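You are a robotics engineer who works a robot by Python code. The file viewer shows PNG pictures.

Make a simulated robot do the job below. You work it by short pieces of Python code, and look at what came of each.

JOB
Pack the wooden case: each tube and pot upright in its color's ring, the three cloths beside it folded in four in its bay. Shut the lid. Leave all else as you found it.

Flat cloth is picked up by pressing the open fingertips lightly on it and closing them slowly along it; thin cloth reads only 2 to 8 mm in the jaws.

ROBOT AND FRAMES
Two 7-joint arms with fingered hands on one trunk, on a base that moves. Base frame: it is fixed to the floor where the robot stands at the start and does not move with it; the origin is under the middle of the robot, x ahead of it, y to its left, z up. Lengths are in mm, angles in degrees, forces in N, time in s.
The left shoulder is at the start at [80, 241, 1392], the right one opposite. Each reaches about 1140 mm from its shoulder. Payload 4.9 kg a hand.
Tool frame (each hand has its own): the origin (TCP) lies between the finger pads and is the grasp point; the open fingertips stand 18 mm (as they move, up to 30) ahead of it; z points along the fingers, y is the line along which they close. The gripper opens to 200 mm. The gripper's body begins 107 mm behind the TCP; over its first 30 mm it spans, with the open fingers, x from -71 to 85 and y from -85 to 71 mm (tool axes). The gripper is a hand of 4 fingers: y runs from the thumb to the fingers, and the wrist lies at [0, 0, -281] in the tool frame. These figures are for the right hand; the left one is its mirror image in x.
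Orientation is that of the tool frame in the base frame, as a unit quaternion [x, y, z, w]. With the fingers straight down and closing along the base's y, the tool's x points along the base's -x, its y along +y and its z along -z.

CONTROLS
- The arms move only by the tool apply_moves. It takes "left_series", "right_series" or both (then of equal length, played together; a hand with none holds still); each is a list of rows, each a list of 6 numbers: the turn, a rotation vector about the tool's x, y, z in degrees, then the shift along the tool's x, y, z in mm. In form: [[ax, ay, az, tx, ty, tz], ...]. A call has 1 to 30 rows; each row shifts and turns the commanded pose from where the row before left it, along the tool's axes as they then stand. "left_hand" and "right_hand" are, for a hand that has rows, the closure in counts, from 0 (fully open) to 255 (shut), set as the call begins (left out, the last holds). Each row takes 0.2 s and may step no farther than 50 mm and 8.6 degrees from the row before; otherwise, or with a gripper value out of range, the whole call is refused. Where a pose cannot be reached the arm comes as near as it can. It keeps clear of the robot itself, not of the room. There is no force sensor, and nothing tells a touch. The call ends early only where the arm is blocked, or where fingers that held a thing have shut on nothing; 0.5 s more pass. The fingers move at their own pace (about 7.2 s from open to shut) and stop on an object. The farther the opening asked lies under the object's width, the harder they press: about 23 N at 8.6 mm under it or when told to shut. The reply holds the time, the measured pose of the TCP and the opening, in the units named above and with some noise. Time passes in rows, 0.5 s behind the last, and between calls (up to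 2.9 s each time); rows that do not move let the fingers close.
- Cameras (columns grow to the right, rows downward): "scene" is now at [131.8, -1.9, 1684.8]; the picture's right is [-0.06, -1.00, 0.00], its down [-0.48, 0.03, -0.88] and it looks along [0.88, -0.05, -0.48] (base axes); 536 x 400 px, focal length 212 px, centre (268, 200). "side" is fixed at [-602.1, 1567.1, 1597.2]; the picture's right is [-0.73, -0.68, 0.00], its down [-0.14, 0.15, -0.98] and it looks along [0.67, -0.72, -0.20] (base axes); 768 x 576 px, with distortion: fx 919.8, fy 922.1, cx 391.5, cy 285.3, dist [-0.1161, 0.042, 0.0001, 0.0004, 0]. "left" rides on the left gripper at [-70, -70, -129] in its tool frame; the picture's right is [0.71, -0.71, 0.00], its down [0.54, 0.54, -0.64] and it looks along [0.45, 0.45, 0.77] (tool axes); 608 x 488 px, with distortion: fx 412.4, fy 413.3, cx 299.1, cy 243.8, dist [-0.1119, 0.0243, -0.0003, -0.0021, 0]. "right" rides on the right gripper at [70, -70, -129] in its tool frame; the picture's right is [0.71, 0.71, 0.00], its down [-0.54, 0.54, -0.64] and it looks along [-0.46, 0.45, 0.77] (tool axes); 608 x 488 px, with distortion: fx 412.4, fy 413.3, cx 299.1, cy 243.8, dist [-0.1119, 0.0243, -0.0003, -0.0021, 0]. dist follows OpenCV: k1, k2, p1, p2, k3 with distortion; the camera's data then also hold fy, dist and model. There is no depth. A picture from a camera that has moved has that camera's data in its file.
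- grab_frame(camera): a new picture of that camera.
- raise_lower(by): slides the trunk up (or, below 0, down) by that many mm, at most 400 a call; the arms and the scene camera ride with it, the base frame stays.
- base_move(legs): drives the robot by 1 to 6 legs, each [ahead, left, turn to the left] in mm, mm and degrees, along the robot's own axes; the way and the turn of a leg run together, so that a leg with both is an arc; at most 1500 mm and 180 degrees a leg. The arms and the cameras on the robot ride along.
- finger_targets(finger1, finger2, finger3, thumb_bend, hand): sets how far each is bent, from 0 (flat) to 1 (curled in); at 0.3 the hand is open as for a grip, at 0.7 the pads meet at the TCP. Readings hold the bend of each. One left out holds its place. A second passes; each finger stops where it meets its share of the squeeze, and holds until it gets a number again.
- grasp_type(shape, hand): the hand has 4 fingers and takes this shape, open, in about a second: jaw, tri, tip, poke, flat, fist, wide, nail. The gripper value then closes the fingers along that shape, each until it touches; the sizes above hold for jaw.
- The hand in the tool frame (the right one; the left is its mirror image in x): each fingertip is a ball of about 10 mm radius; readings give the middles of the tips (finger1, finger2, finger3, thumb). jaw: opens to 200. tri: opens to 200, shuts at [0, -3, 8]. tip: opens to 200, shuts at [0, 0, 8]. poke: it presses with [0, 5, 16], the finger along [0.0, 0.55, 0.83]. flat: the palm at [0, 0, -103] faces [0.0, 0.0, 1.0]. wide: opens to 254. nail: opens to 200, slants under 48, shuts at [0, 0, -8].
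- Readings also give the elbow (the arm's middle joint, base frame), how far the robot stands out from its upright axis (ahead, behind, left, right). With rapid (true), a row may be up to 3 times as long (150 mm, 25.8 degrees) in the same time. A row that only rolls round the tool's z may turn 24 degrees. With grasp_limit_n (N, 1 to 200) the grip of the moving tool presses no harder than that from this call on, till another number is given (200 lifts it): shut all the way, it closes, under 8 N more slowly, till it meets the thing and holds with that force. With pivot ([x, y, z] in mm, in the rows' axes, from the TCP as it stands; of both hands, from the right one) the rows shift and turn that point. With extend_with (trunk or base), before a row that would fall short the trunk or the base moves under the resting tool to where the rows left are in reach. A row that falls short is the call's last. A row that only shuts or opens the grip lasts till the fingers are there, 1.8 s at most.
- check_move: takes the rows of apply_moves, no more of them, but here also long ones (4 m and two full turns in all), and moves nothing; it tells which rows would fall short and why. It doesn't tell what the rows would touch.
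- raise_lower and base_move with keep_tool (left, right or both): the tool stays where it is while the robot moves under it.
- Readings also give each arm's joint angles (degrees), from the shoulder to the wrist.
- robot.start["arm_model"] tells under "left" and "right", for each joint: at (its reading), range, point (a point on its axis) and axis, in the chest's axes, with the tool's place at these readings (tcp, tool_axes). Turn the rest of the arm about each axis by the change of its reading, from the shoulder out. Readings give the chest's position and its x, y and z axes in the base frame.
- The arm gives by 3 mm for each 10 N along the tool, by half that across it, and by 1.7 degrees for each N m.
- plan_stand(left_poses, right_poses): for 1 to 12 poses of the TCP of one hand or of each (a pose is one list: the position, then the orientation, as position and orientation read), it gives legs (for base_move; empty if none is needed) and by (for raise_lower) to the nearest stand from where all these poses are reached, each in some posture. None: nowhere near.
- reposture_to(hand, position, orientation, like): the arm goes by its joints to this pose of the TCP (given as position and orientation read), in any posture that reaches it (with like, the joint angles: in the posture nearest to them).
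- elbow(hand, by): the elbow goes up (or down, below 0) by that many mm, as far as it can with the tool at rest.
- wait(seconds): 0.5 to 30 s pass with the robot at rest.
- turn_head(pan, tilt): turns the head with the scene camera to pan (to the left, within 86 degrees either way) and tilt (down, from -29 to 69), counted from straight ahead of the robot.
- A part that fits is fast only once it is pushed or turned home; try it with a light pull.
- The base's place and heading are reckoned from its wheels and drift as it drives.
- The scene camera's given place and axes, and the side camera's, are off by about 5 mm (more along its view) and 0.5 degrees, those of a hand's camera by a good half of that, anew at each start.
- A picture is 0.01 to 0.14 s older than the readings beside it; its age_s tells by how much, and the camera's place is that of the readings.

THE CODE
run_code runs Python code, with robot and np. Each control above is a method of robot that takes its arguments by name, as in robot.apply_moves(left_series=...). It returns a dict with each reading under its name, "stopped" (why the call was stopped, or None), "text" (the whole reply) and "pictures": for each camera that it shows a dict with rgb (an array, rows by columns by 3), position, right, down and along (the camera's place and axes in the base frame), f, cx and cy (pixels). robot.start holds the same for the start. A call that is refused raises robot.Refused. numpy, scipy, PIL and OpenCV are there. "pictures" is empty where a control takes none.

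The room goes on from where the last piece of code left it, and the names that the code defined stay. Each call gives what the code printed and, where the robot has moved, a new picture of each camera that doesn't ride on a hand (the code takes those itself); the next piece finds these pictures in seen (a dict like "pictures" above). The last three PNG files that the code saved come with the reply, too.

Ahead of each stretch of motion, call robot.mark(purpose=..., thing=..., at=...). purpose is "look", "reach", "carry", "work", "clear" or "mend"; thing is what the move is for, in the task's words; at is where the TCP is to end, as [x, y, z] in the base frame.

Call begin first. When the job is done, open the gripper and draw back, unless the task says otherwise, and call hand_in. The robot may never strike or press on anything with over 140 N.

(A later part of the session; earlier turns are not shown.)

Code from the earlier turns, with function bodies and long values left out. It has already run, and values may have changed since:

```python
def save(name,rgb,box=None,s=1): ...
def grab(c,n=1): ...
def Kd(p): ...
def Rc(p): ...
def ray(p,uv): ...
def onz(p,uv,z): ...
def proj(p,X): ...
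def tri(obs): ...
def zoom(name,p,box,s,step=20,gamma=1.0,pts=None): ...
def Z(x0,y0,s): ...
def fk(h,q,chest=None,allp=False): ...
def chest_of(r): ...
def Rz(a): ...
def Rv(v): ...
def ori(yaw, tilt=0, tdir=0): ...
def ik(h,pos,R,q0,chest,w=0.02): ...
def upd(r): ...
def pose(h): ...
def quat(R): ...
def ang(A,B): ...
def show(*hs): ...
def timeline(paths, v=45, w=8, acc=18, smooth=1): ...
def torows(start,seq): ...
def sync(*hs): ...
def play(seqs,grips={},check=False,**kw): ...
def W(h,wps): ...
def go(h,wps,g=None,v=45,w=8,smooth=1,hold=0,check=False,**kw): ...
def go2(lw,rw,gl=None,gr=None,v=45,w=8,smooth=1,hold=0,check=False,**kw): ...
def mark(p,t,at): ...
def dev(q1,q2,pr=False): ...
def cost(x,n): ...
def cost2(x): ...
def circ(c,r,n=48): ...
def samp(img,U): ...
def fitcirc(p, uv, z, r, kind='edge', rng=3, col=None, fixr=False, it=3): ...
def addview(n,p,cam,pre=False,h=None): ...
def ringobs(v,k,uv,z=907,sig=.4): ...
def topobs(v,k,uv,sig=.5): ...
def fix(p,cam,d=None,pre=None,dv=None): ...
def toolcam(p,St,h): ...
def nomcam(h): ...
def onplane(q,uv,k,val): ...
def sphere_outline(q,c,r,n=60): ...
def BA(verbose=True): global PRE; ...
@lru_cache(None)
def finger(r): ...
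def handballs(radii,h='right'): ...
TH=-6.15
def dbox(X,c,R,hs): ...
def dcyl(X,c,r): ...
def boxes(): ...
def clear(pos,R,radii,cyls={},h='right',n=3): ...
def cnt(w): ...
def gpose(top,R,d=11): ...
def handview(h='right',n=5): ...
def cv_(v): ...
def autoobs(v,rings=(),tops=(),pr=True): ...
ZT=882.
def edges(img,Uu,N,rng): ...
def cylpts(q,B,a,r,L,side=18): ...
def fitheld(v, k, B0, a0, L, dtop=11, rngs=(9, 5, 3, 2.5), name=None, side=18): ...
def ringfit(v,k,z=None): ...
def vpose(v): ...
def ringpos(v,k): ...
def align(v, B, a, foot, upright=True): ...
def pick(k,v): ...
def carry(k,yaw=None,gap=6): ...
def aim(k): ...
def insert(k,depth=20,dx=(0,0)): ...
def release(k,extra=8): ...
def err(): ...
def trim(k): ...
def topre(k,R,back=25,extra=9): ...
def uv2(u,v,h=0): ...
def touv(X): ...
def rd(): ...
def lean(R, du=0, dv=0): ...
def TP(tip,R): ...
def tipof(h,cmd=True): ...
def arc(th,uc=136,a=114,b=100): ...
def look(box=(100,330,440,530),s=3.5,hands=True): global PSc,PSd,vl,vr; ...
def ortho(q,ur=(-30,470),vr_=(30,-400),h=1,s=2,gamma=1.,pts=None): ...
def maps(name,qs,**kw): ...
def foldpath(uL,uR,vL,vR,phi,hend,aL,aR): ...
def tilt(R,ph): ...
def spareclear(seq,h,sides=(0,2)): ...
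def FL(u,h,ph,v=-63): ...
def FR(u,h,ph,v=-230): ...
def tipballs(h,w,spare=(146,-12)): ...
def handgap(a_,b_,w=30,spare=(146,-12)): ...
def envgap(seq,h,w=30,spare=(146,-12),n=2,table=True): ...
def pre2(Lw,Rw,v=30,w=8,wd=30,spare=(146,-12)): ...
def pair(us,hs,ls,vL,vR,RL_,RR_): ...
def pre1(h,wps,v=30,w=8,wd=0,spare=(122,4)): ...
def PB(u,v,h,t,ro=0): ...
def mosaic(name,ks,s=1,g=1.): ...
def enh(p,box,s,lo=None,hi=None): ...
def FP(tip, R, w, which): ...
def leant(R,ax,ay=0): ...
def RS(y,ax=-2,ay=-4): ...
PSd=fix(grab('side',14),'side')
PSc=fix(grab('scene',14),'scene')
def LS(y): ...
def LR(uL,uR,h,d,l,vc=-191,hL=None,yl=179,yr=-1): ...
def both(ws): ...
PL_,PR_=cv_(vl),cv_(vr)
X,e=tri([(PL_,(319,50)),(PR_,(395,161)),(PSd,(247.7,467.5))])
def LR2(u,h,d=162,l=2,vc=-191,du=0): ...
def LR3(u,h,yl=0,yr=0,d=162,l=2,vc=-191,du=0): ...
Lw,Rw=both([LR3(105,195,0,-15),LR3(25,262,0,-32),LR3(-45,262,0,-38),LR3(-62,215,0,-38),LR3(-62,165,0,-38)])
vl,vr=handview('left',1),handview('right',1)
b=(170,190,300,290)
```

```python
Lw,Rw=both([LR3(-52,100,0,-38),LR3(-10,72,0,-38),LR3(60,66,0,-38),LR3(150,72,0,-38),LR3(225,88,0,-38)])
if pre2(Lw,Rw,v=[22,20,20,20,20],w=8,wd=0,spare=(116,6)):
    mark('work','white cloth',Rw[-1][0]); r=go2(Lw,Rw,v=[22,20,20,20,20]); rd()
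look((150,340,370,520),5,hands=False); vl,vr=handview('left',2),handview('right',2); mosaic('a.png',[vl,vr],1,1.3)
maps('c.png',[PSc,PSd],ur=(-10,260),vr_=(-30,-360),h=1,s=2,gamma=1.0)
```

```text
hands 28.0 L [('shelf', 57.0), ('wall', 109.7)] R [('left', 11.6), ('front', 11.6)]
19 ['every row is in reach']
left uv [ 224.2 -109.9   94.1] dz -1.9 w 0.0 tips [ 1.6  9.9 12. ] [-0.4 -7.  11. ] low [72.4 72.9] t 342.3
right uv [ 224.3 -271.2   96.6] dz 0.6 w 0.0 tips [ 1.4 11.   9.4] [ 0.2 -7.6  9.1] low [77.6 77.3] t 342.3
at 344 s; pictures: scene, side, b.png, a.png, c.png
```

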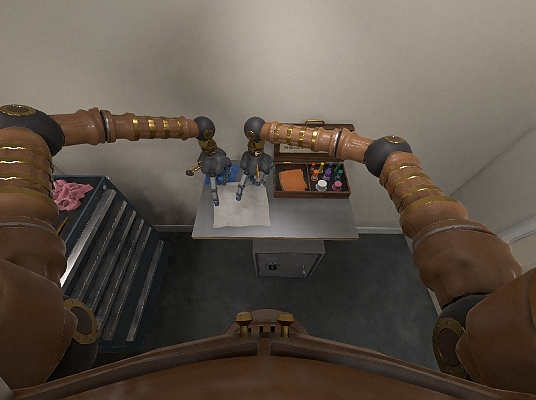

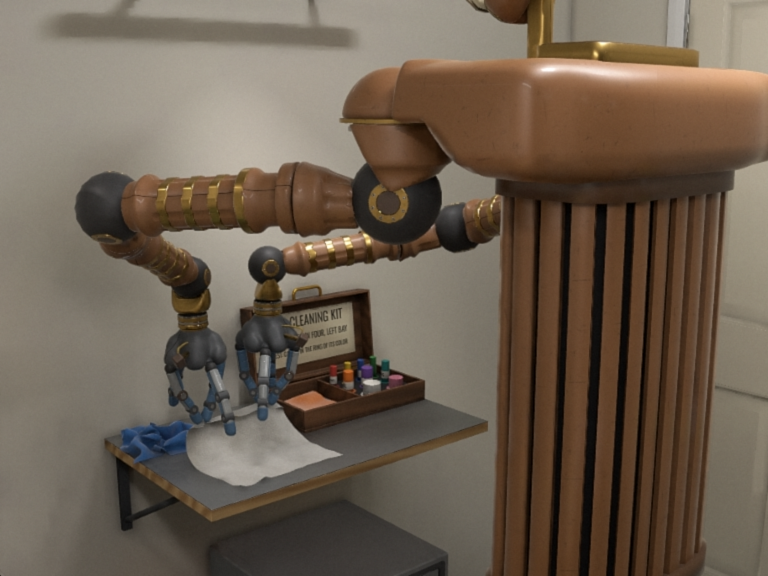

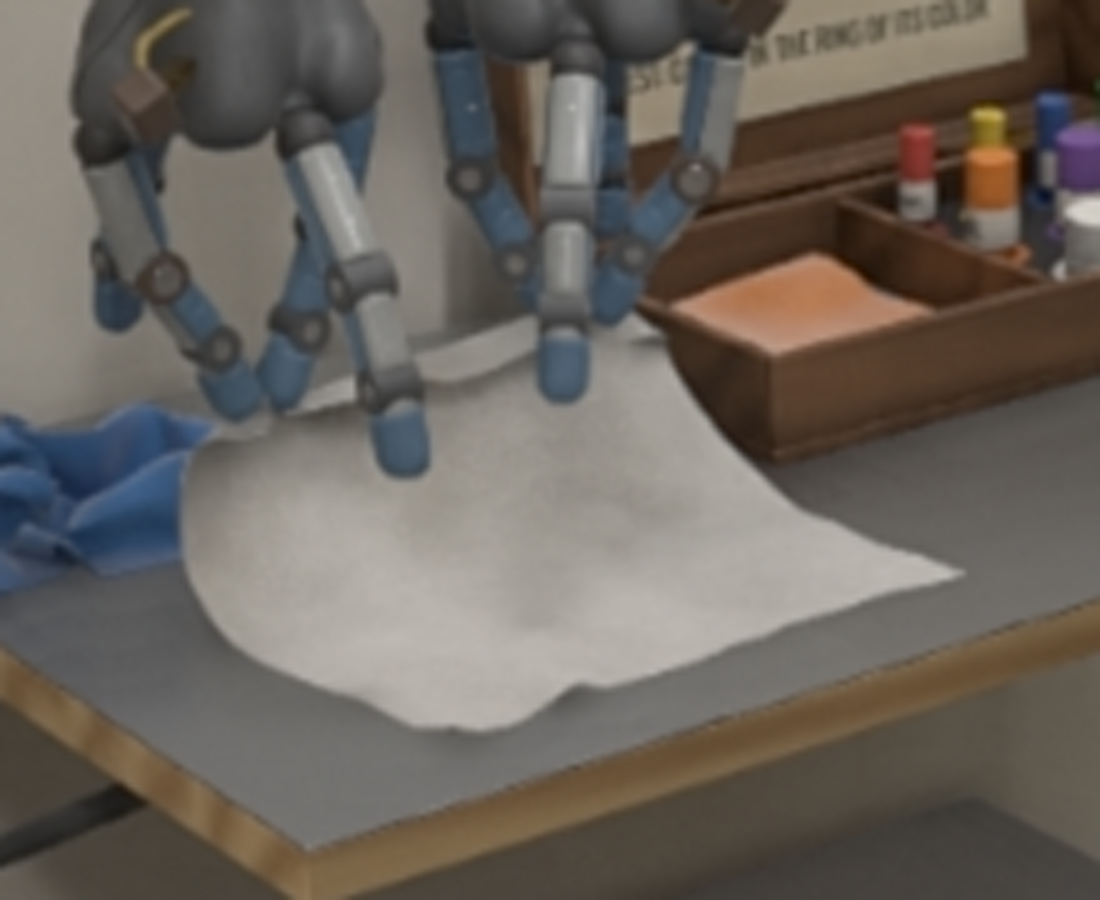

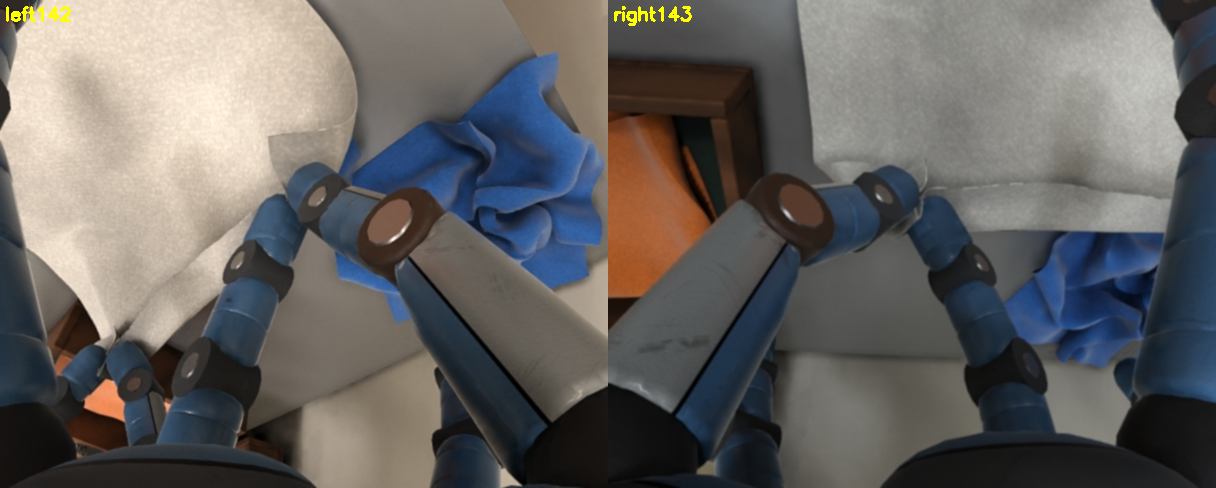

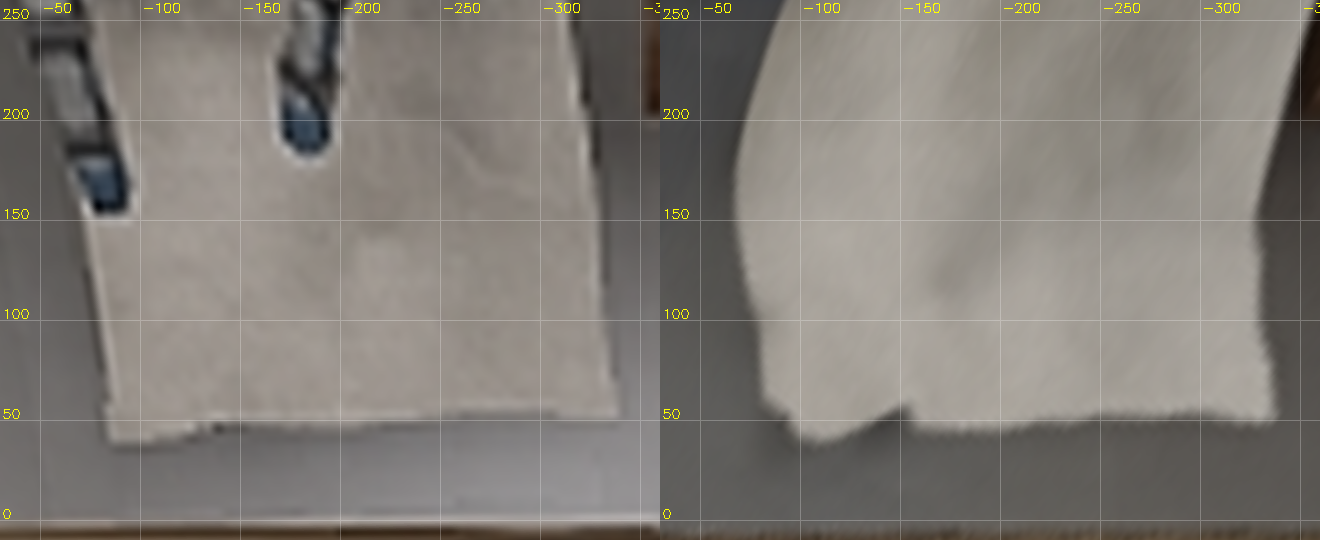

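```python
ws=[LR3(200,103,0,-28,vc=-193,du=-2),LR3(165,108,1,-16,vc=-198,du=-4),LR3(125,96,2,-6,vc=-203,du=-6),LR3(92,70,2,1,vc=-207,du=-7),LR3(70,46,2,2,vc=-209,du=-7)]
Lw,Rw=both(ws)
if pre2(Lw,Rw,v=16,w=6,wd=0,spare=(116,6)):
    mark('work','white cloth',Rw[-1][0]); r=go2(Lw,Rw,v=16,w=6); rd()
look((170,360,380,520),5,hands=False); vl,vr=handview('left',2),handview('right',2); mosaic('a.png',[vl,vr],1,1.3)
maps('c.png',[cv_(vl),cv_(vr)],ur=(-10,260),vr_=(-30,-360),h=1,s=2,gamma=1.3)
```

```text
hands 27.4 L [('shelf', 36.7), ('wall', 116.3)] R [('left', 33.4), ('shelf', 36.7)]
13 ['every row is in reach']
left uv [  65.5 -126.1   52.9] dz -1.1 w 0.0 tips [ 1.6  9.9 12. ] [-0.4 -7.  11. ] low [31.3 31.7] t 349.0
right uv [  73.9 -289.9   53.2] dz -0.8 w 0.0 tips [ 1.  10.9  9.9] [ 0.2 -7.6  9.1] low [33.7 33.8] t 349.0
at 349 s; pictures: scene, side, b.png, a.png, c.png
```

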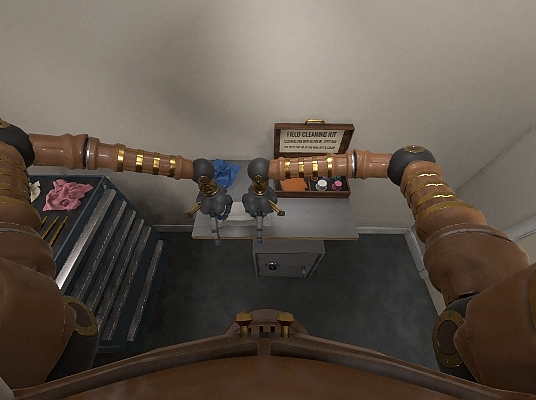

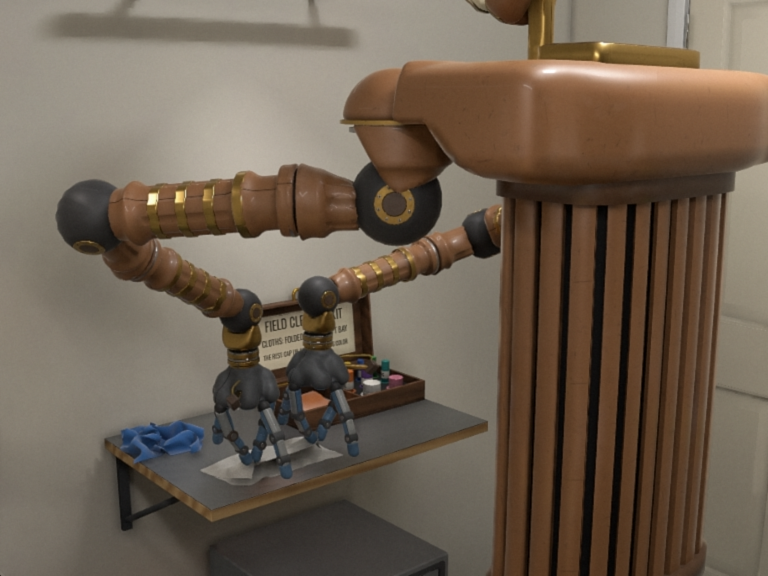

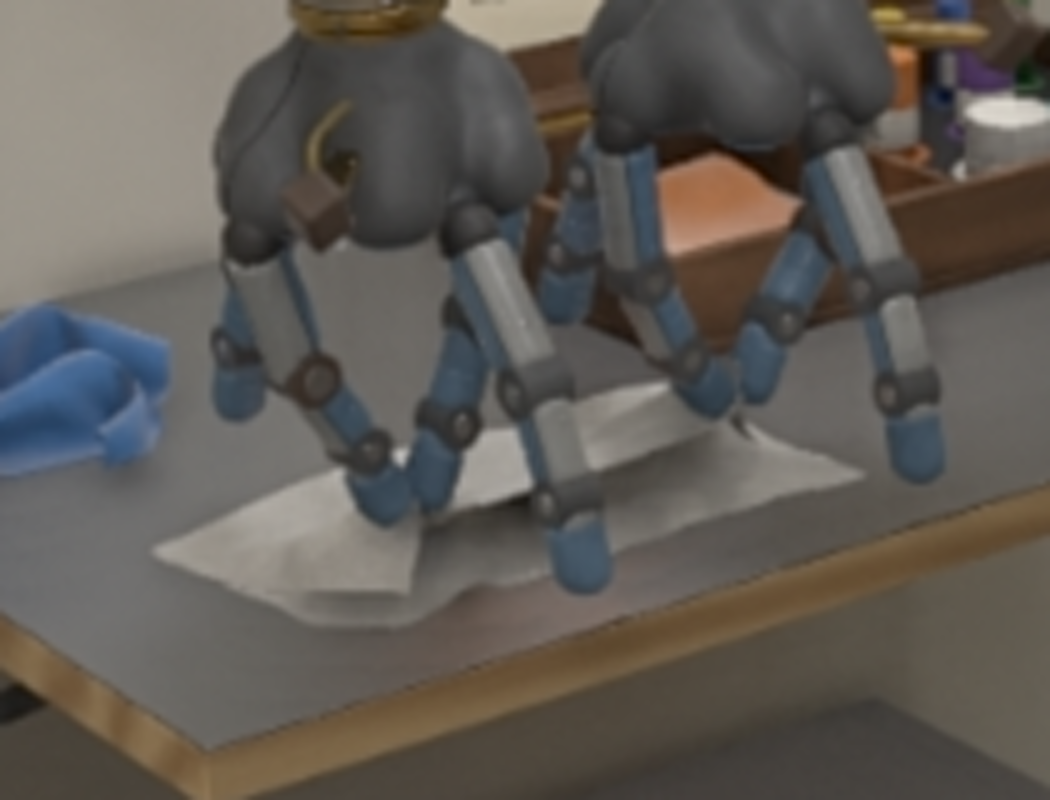

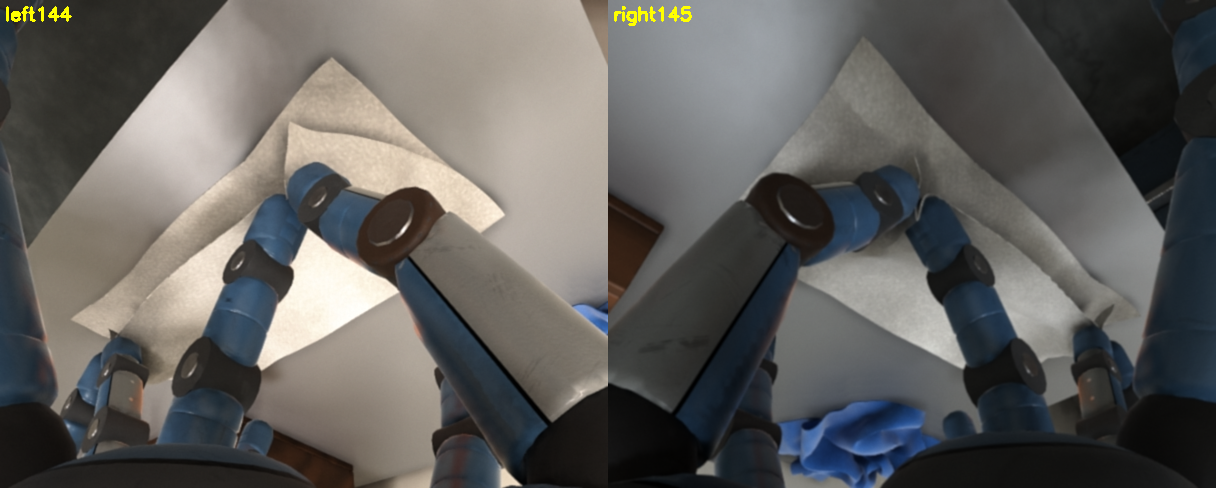

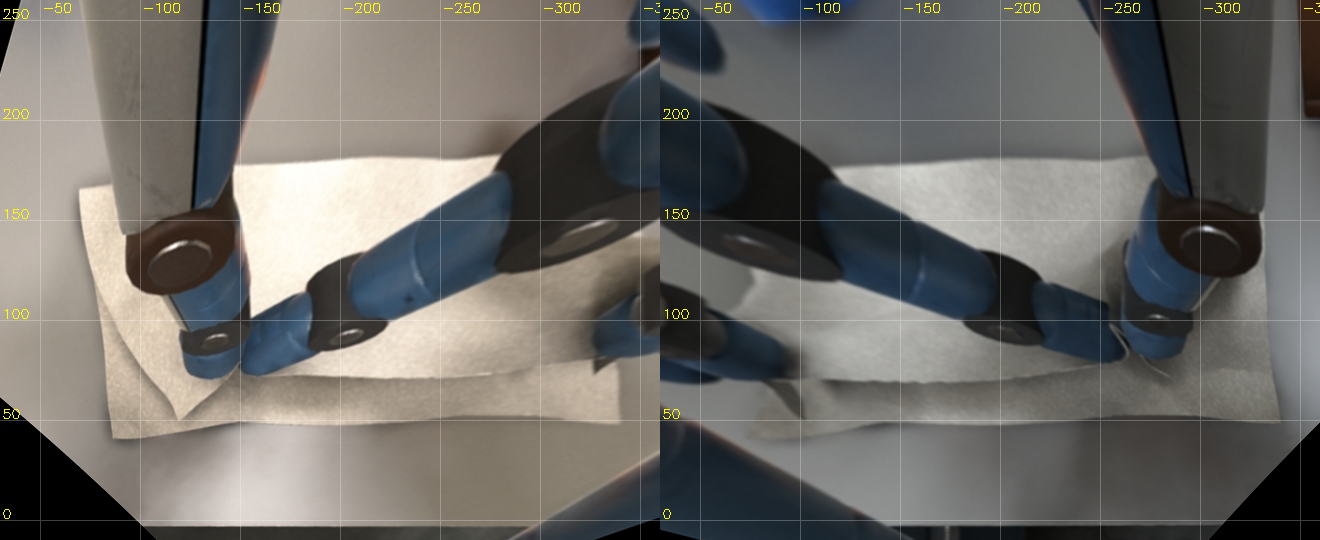

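```python
vl,vr=handview('left',6),handview('right',6); PL_,PR_=cv_(vl),cv_(vr)
b=(230,100,380,260); zoom('a.png',enh(PR_,b,1),b,6,20,1.2)
b=(60,260,200,400); zoom('b.png',enh(PL_,b,1),b,6,20,1.2)
X,e=tri([(PR_,(307.5,154)),(PL_,(108,330))]); print('R tip',touv(X),e)
X,e=tri([(PL_,(289,122)),(PSd,(170+412/5,360+592/5))]); print('L tip',touv(X),e)
X,e=tri([(PL_,(289,122)),(PR_,(507,305))]); print('L tip',touv(X),e)
print(touv(tipof('left',False)),touv(tipof('right',False)))
```

```text
R tip [  63.5 -294.8   22.9] [0.7, 0.7]
L tip [  47.4 -117.2    9. ] [0.6, 0.6]
L tip [  47.1 -115.7   11.5] [0.1, 0.1]
[  65.4 -126.4   44.9] [  73.9 -289.6   45.2]
at 349 s; pictures: a.png, b.png
```

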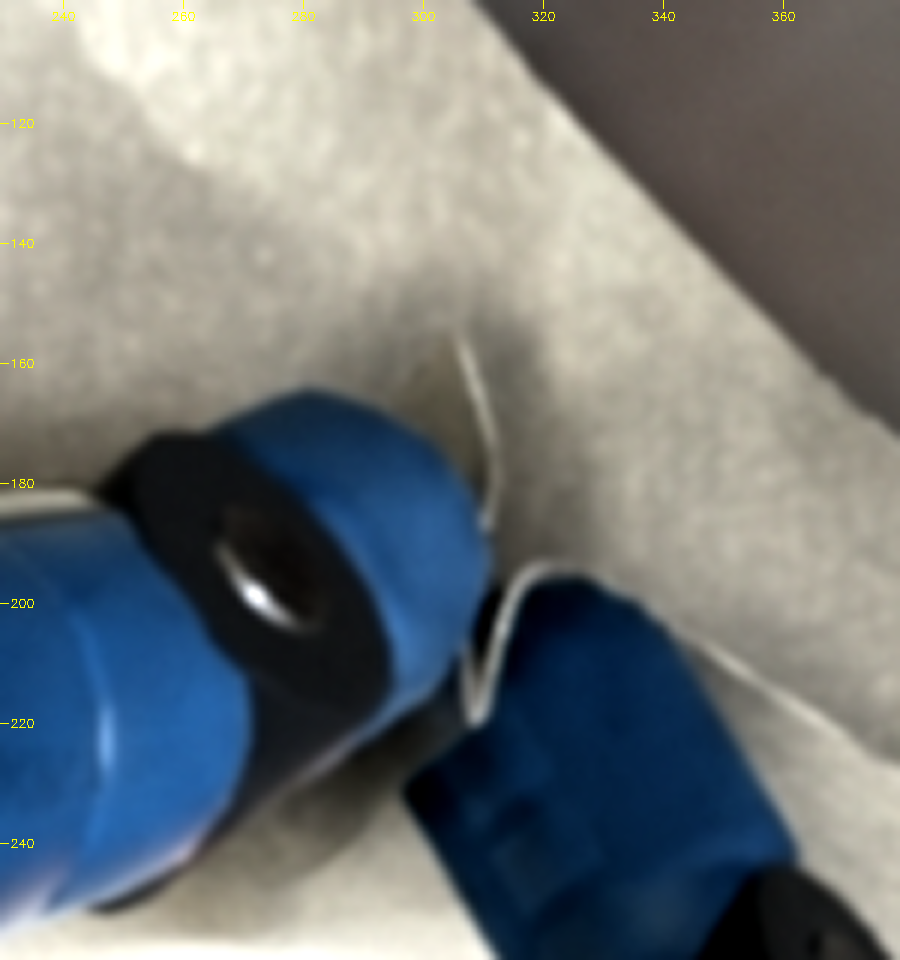

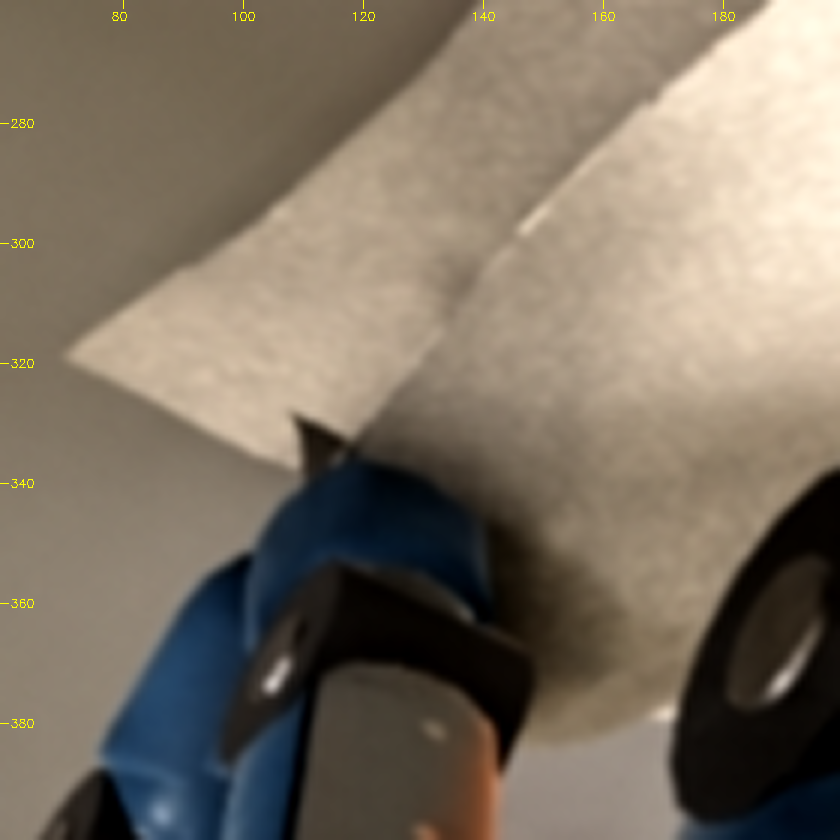

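```python
ws=[LR3(58,44,2,2,vc=-214,du=-7,d=163),LR3(56,34,2,2,vc=-214,du=-7,d=161),LR3(56,15,2,2,vc=-214,du=-7,d=150,l=3.5)]
Lw,Rw=both(ws)
if pre2(Lw,Rw,v=8,w=6,wd=0,spare=(116,6)):
    mark('work','white cloth',Rw[-1][0]); r=go2(Lw,Rw,v=8,w=6); rd()
    v1,v2=handview('left',1),handview('right',1)
    Lw,Rw=both([LR3(56,12,2,2,vc=-214,du=-7,d=163,l=2),LR3(56,11,2,2,vc=-214,du=-8,d=198,l=0)])
    a_,b_=timeline([W('left',Lw),W('right',Rw)],3.2,8)
    g=[handgap([a_[i]],[b_[i]],min(41,5.6*(i+1)),(140,-8)) for i in range(len(a_))]; print(g)
    if min(g)>8 and not r['stopped']:
        mark('clear','white cloth',Rw[-1][0]); r=go2(Lw,Rw,gl=cnt(41),gr=cnt(41),v=3.2); rd()
look((170,360,380,520),5,hands=False); vl,vr=handview('left',2),handview('right',2); mosaic('a.png',[v1,v2,vl,vr],1,1.3)
maps('c.png',[cv_(vl),cv_(vr)],ur=(-10,260),vr_=(-30,-360),h=2,s=2,gamma=1.3)
```

```text
hands 22.6 L [('shelf', 5.4), ('front', 209.8)] R [('shelf', 5.4), ('left', 55.7)]
7 ['every row is in reach']
left uv [  51.5 -136.4   22.1] dz -0.9 w 0.0 tips [ 1.6  9.9 12. ] [-0.4 -7.  11. ] low [0.6 0.8] t 350.8
right uv [  60.3 -289.8   22.3] dz -0.7 w 0.0 tips [ 1.  10.9  9.9] [ 0.2 -7.6  9.1] low [3.1 2.8] t 350.8
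[np.float64(23.9), np.float64(25.6), np.float64(24.9), np.float64(25.4), np.float64(26.1), np.float64(27.0), np.float64(28.0), np.float64(32.1), np.float64(34.8)]
left uv [  51.1 -113.5   18.6] dz -0.4 w 41.0 tips [ 0.2 29.9  8. ] [ -0.3 -29.4   8.1] low [0.5 0.6] t 353.0
right uv [  60.9 -312.3   18.8] dz -0.2 w 41.6 tips [ 0.  30.8  8.2] [  0.4 -30.7   7.9] low [0.7 0.8] t 353.0
at 353 s; pictures: scene, side, b.png, a.png, c.png
```

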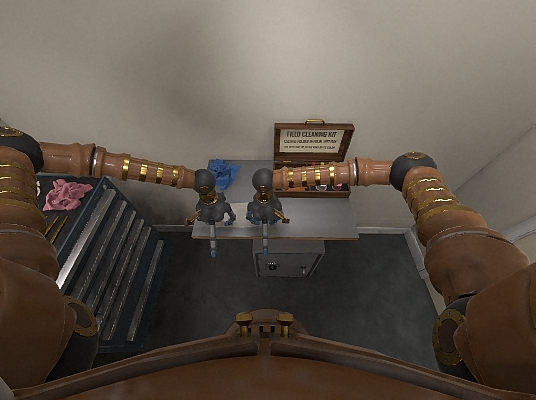

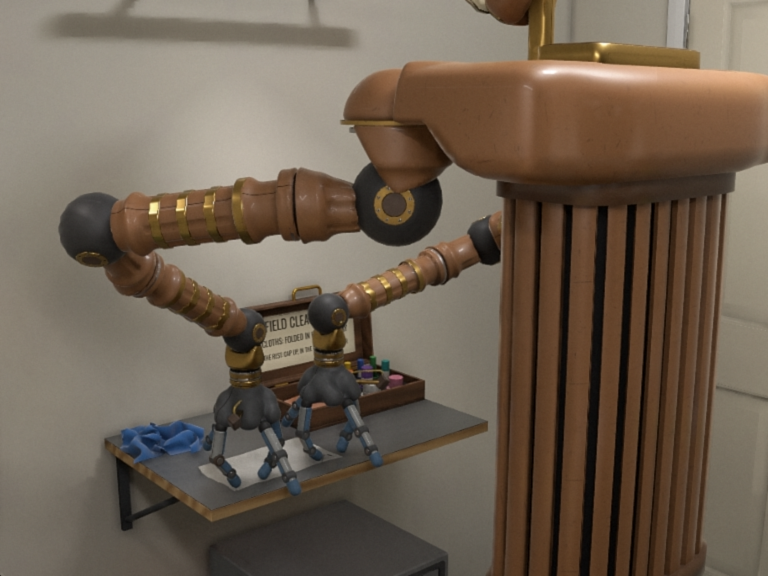

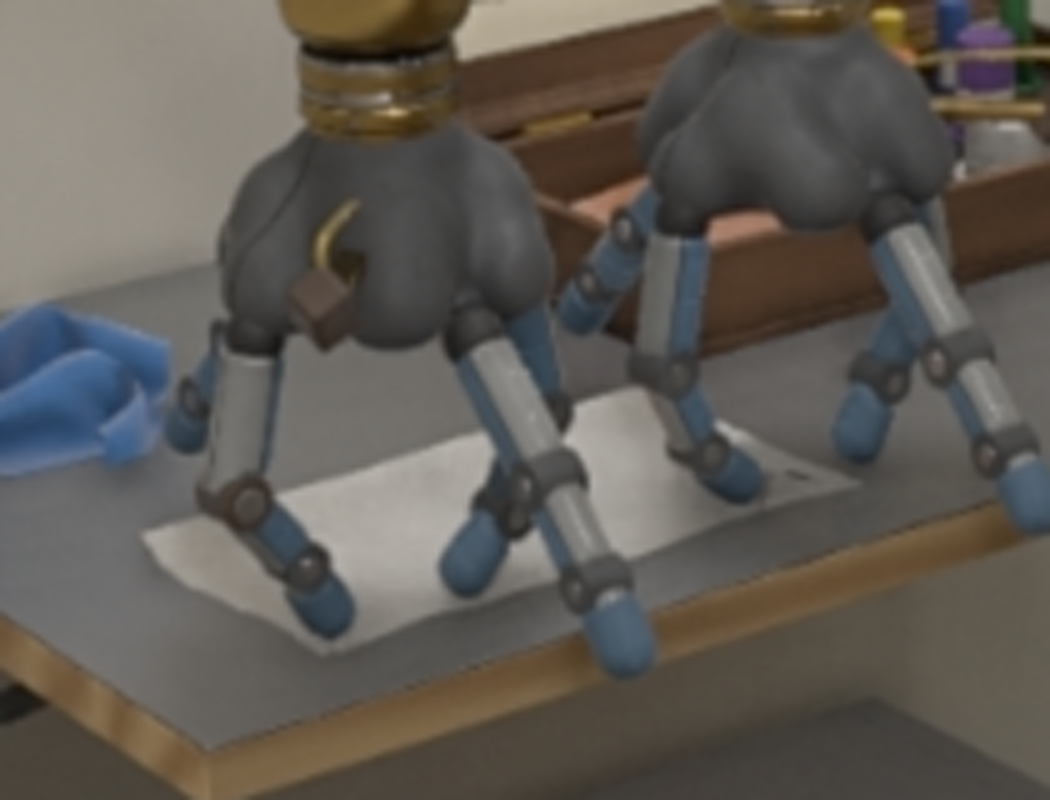

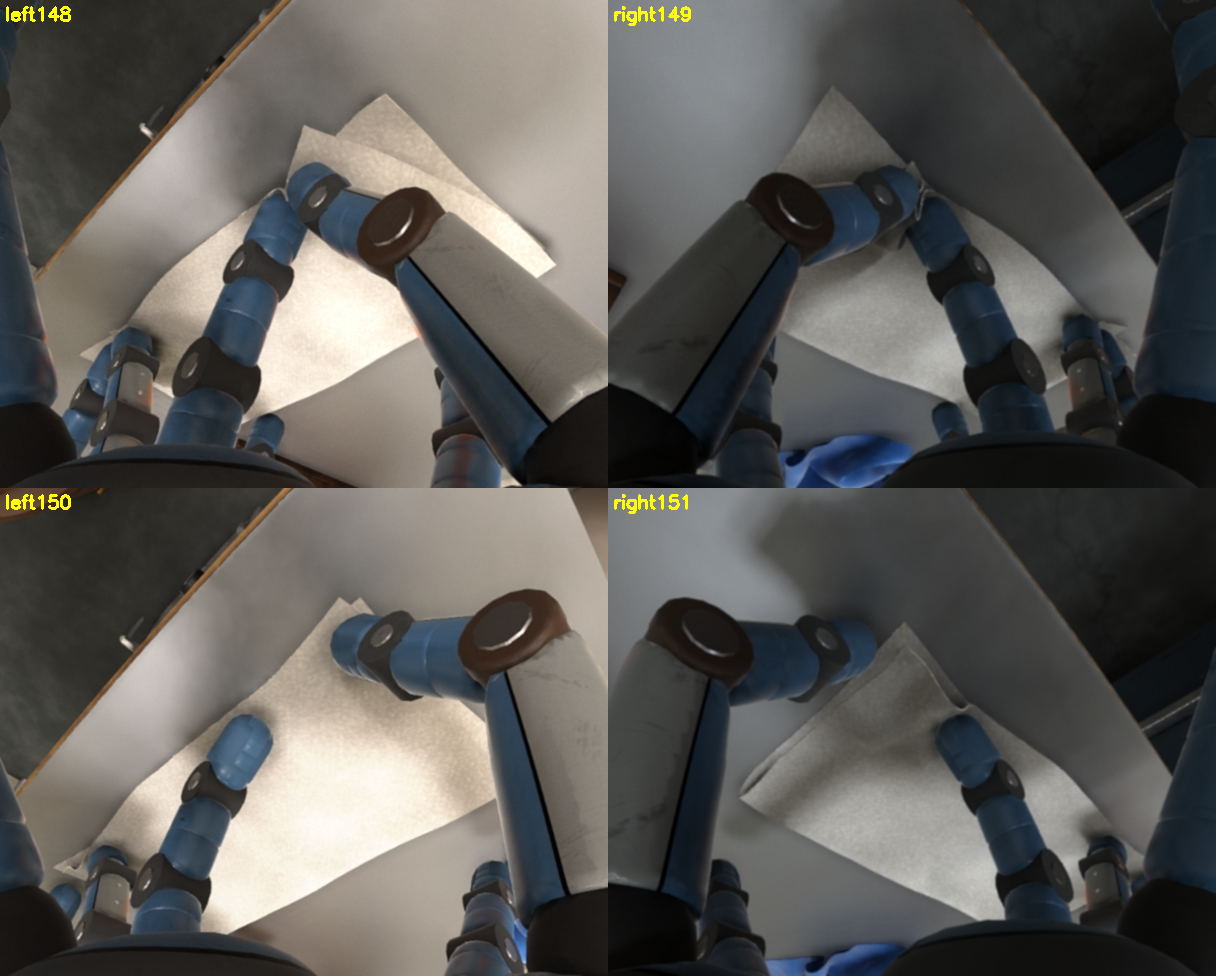

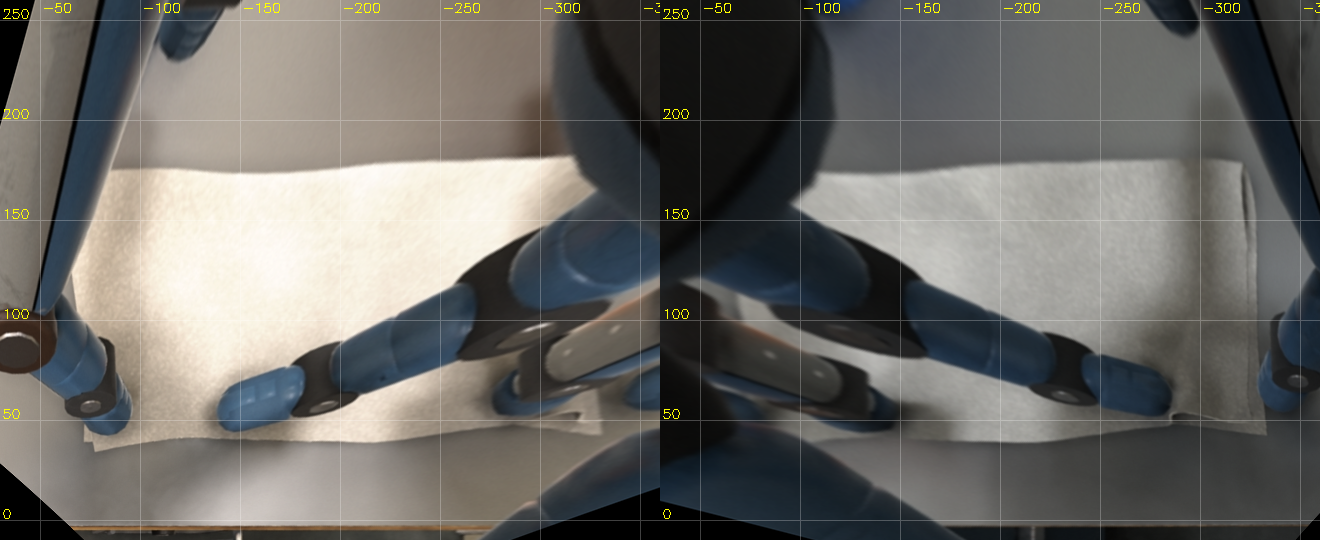

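```python
sync()
Rc2=ori(TH+2.5)
Lw=[TP(uv2(53,-108,30),ori(TH+182)),TP(uv2(90,-50,65),ori(TH+182)),TP(uv2(150,15,85),ori(TH+182)),TP(uv2(180,25,85),ori(TH+182))]
Rw=[TP(uv2(62,-310,30),Rc2),TP(uv2(80,-270,48),Rc2),TP(uv2(102,-212,48),Rc2),TP(uv2(108,-198,36),Rc2)]
if pre2(Lw,Rw,v=[20,30,30,18],w=8,wd=48):
    mark('reach','white cloth',Rw[-1][0]); r=go2(Lw,Rw,gr=cnt(48),gl=cnt(27),v=[20,30,30,18]); rd()
look((100,360,380,520),4,hands=False); vl,vr=handview('left',5),handview('right',3)
maps('c.png',[PSc,PSd,cv_(vr)],ur=(10,210),vr_=(-40,-350),h=2,s=1.5,gamma=1.1)
zoom('a.png',cv_(vl),(0,0,608,488),1.6,40,1.1)
```

```text
hands 32.1 L [('shelf', 10.5), ('wall', 124.7)] R [('shelf', 10.5), ('left', 35.9)]
10 ['every row is in reach']
left uv [178.9  25.9  92.9] dz -0.1 w 25.9 tips [ 0.2 22.1  8.4] [ -0.1 -23.1   9.6] low [74.5 73.3] t 355.5
right uv [ 108.2 -198.    42.9] dz -1.1 w 48.3 tips [-0.1 33.7  8.5] [  0.8 -33.3   8. ] low [24.2 25.1] t 355.5
at 356 s; pictures: scene, side, b.png, c.png, a.png
```

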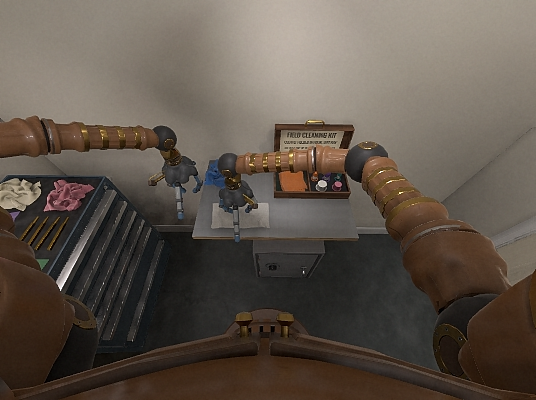

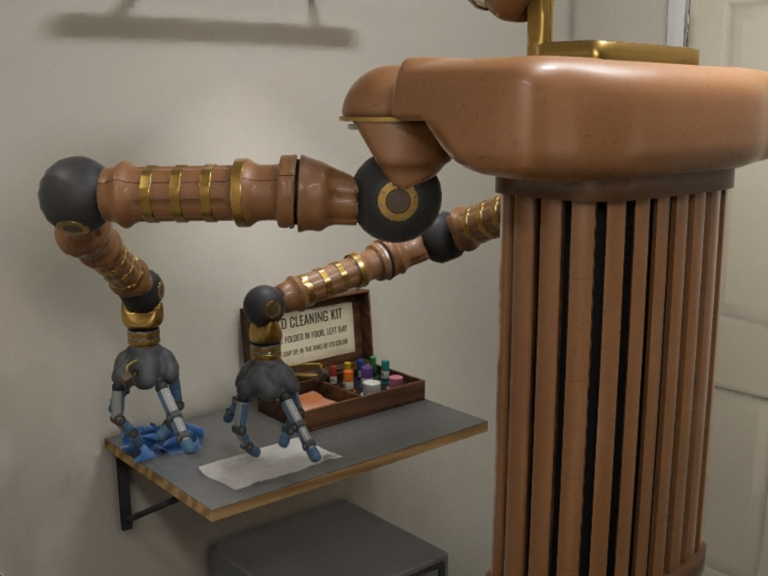

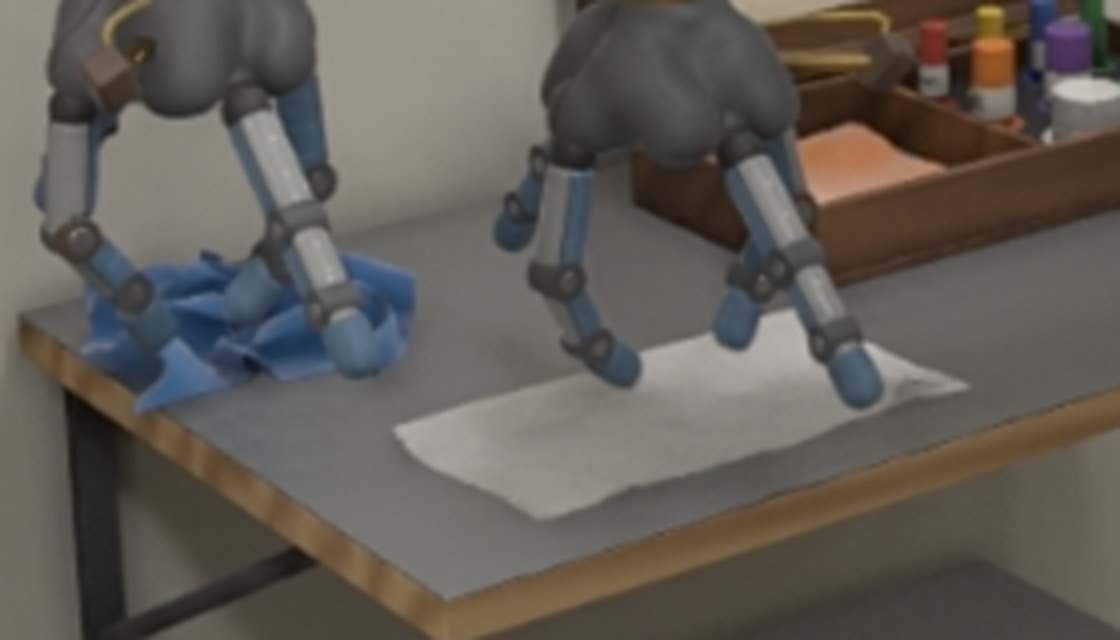

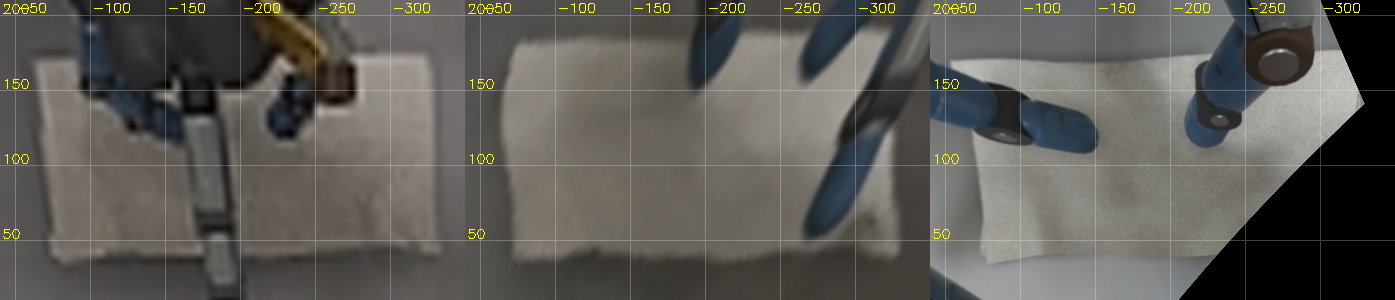

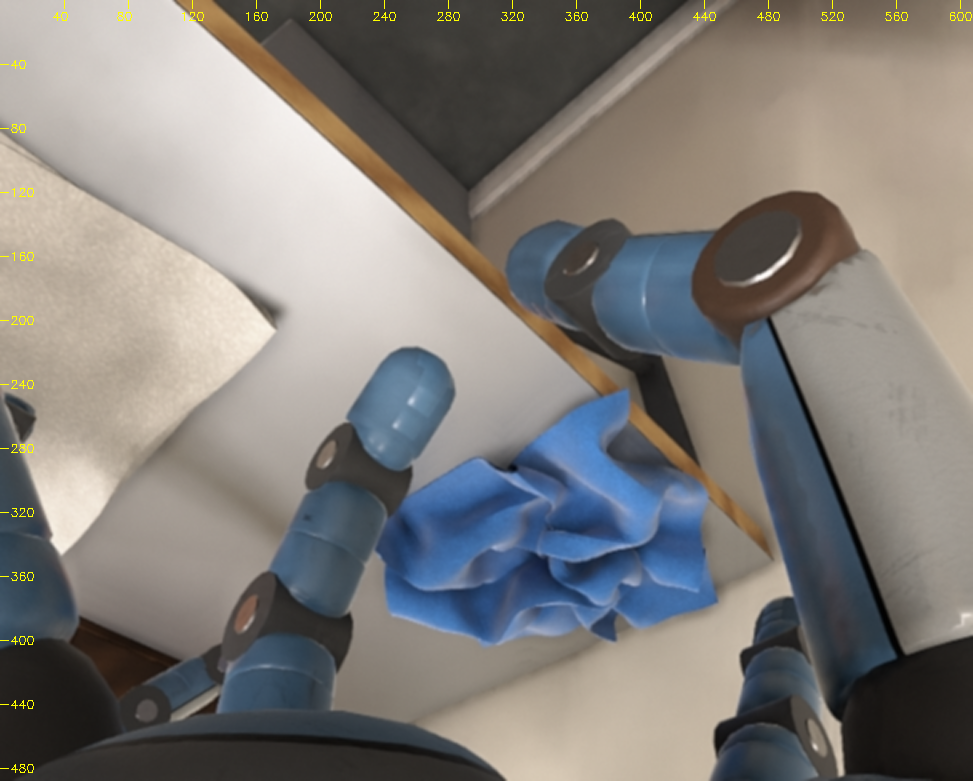

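```python
Rc2=ori(TH+3.5)
dn=[TP(uv2(107,-197.5,18),Rc2),TP(uv2(107,-197.5,8.6),Rc2)]
mark('reach','white cloth',dn[-1][0]); r=go('right',dn,v=[14,6]); rd()
if not r['stopped']:
    r=go('right',[TP(uv2(107,-197.5,8.8),Rc2)],g=255,v=5,hold=8); rd()
    up=[TP(uv2(107,-197.5,25),Rc2),TP(uv2(107,-205,70),Rc2)]
    mark('work','white cloth',up[-1][0]); r=go('right',up,v=[8,16]); rd()
look((150,350,380,520),4.5)
```

```text
left uv [178.7  25.9  93.1] dz 0.1 w 25.9 tips [ 0.2 22.1  8.4] [ -0.1 -23.1   9.6] low [74.7 73.5] t 356.6
right uv [ 107.  -197.2   17.5] dz 0.9 w 48.9 tips [ 0.4 32.9  6.8] [  0.8 -33.3   8. ] low [ 0.5 -0.3] t 356.6
left uv [178.8  25.8  93. ] dz 0.0 w 25.9 tips [ 0.2 22.1  8.4] [ -0.1 -23.1   9.6] low [74.6 73.4] t 361.0
right uv [ 107.4 -197.8   18.6] dz 1.8 w 0.0 tips [ 0.1 10.5  8.1] [-0.3 -9.3  8.1] low [0.4 0.6] t 361.0
left uv [179.1  25.8  92.8] dz -0.2 w 25.9 tips [ 0.2 22.1  8.4] [ -0.1 -23.1   9.6] low [74.4 73.2] t 362.7
right uv [ 107.2 -205.2   76.6] dz -1.4 w 0.0 tips [ 0.1 10.5  8.1] [-0.3 -9.3  8.1] low [58.4 58.6] t 362.7
at 363 s; pictures: scene, side, b.png, a.png, c.png
```

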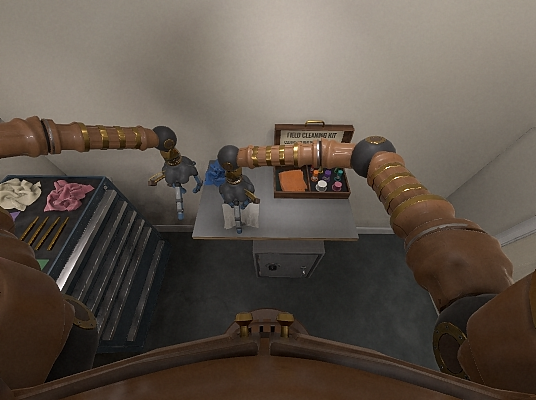

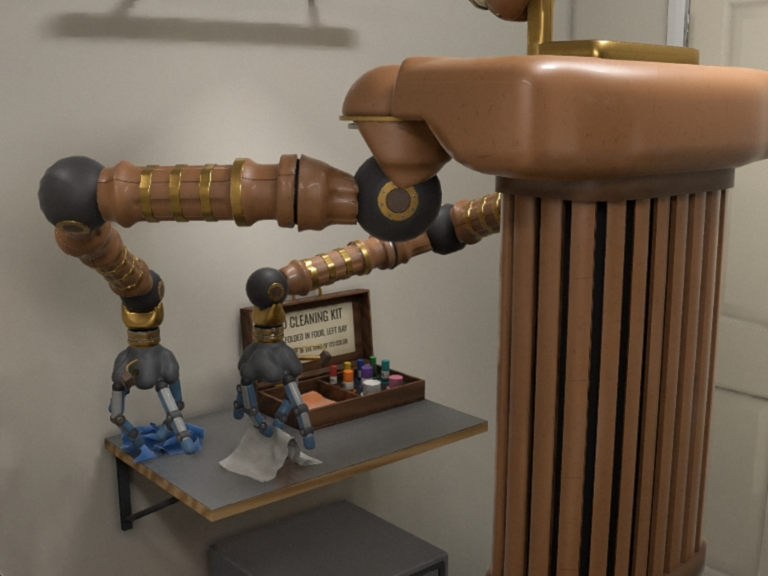

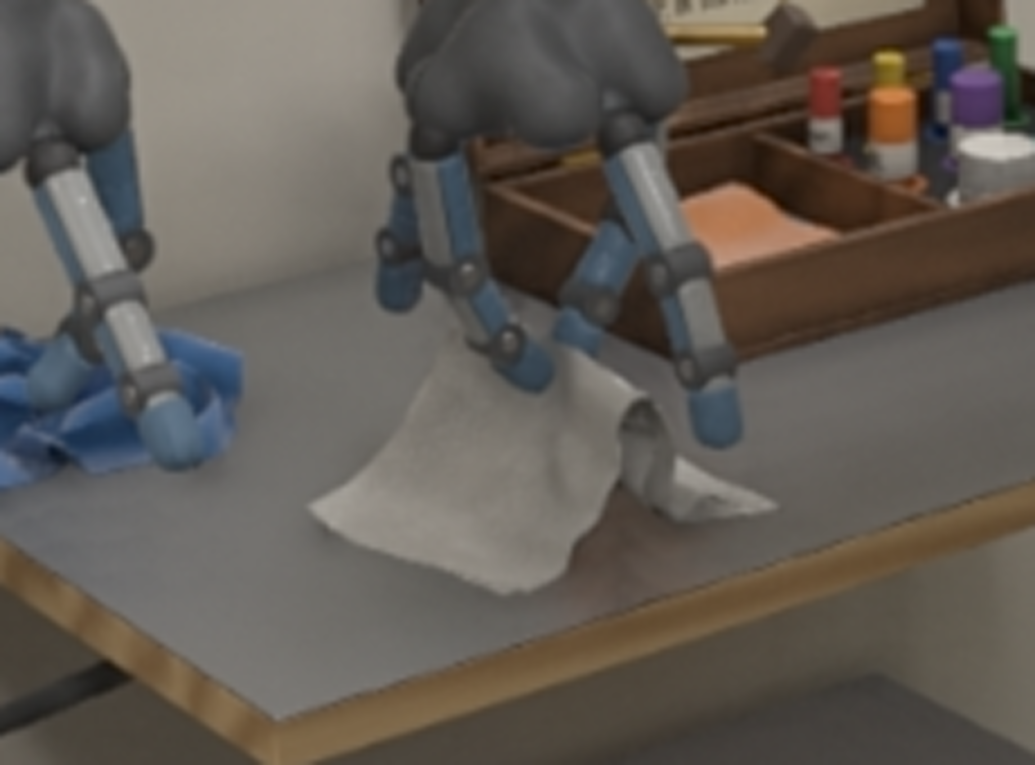

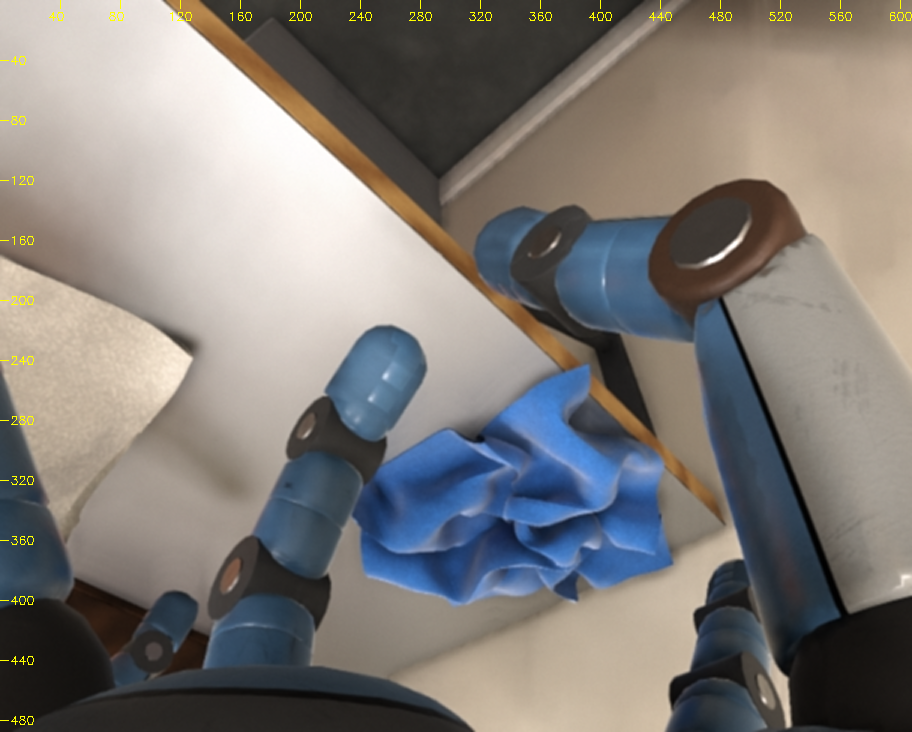

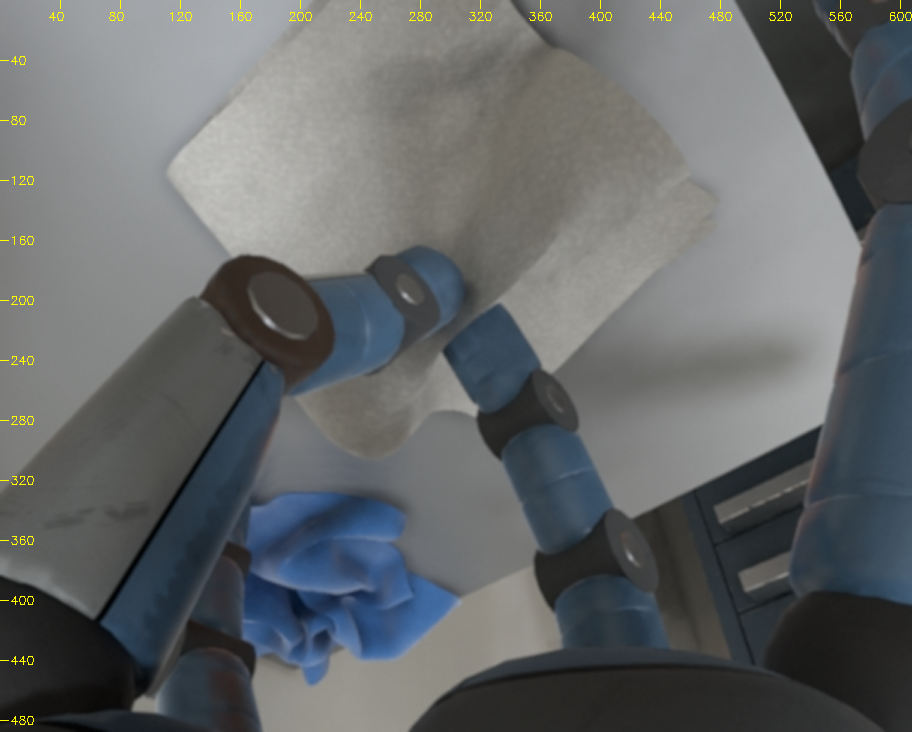

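```python
way=[TP(uv2(108,-222,125),ori(TH-3)),TP(uv2(112,-275,158),tilt(ori(TH-30),5)),TP(uv2(122,-370,160),tilt(ori(TH-68),14)),PB(135,-441,152,20)]
ok,c=pre1('right',way,v=24,w=7,wd=0,spare=(116,6))
if ok and c>4:
    mark('carry','white cloth',way[-1][0]); r=go('right',way,v=24,w=7); rd(); look((220,300,440,470),5)
    zoom('a.png',PSc,(240,130,360,240),8,20,.9)
```

```text
17 hands 100.7 [('shelf', 71.9), ('left', 107.7), ('front', 107.9)] ['every row is in reach']
left uv [179.1  25.4  93. ] dz 0.0 w 25.9 tips [ 0.2 22.1  8.4] [ -0.1 -23.1   9.6] low [74.6 73.4] t 366.5
right uv [ 132.3 -441.   160.1] dz 0.6 w 0.0 tips [1.5 9.7 7.4] [-0.3 -9.3  8.1] low [146.4 139.3] t 366.5
at 367 s; pictures: scene, side, b.png, c.png, a.png
```

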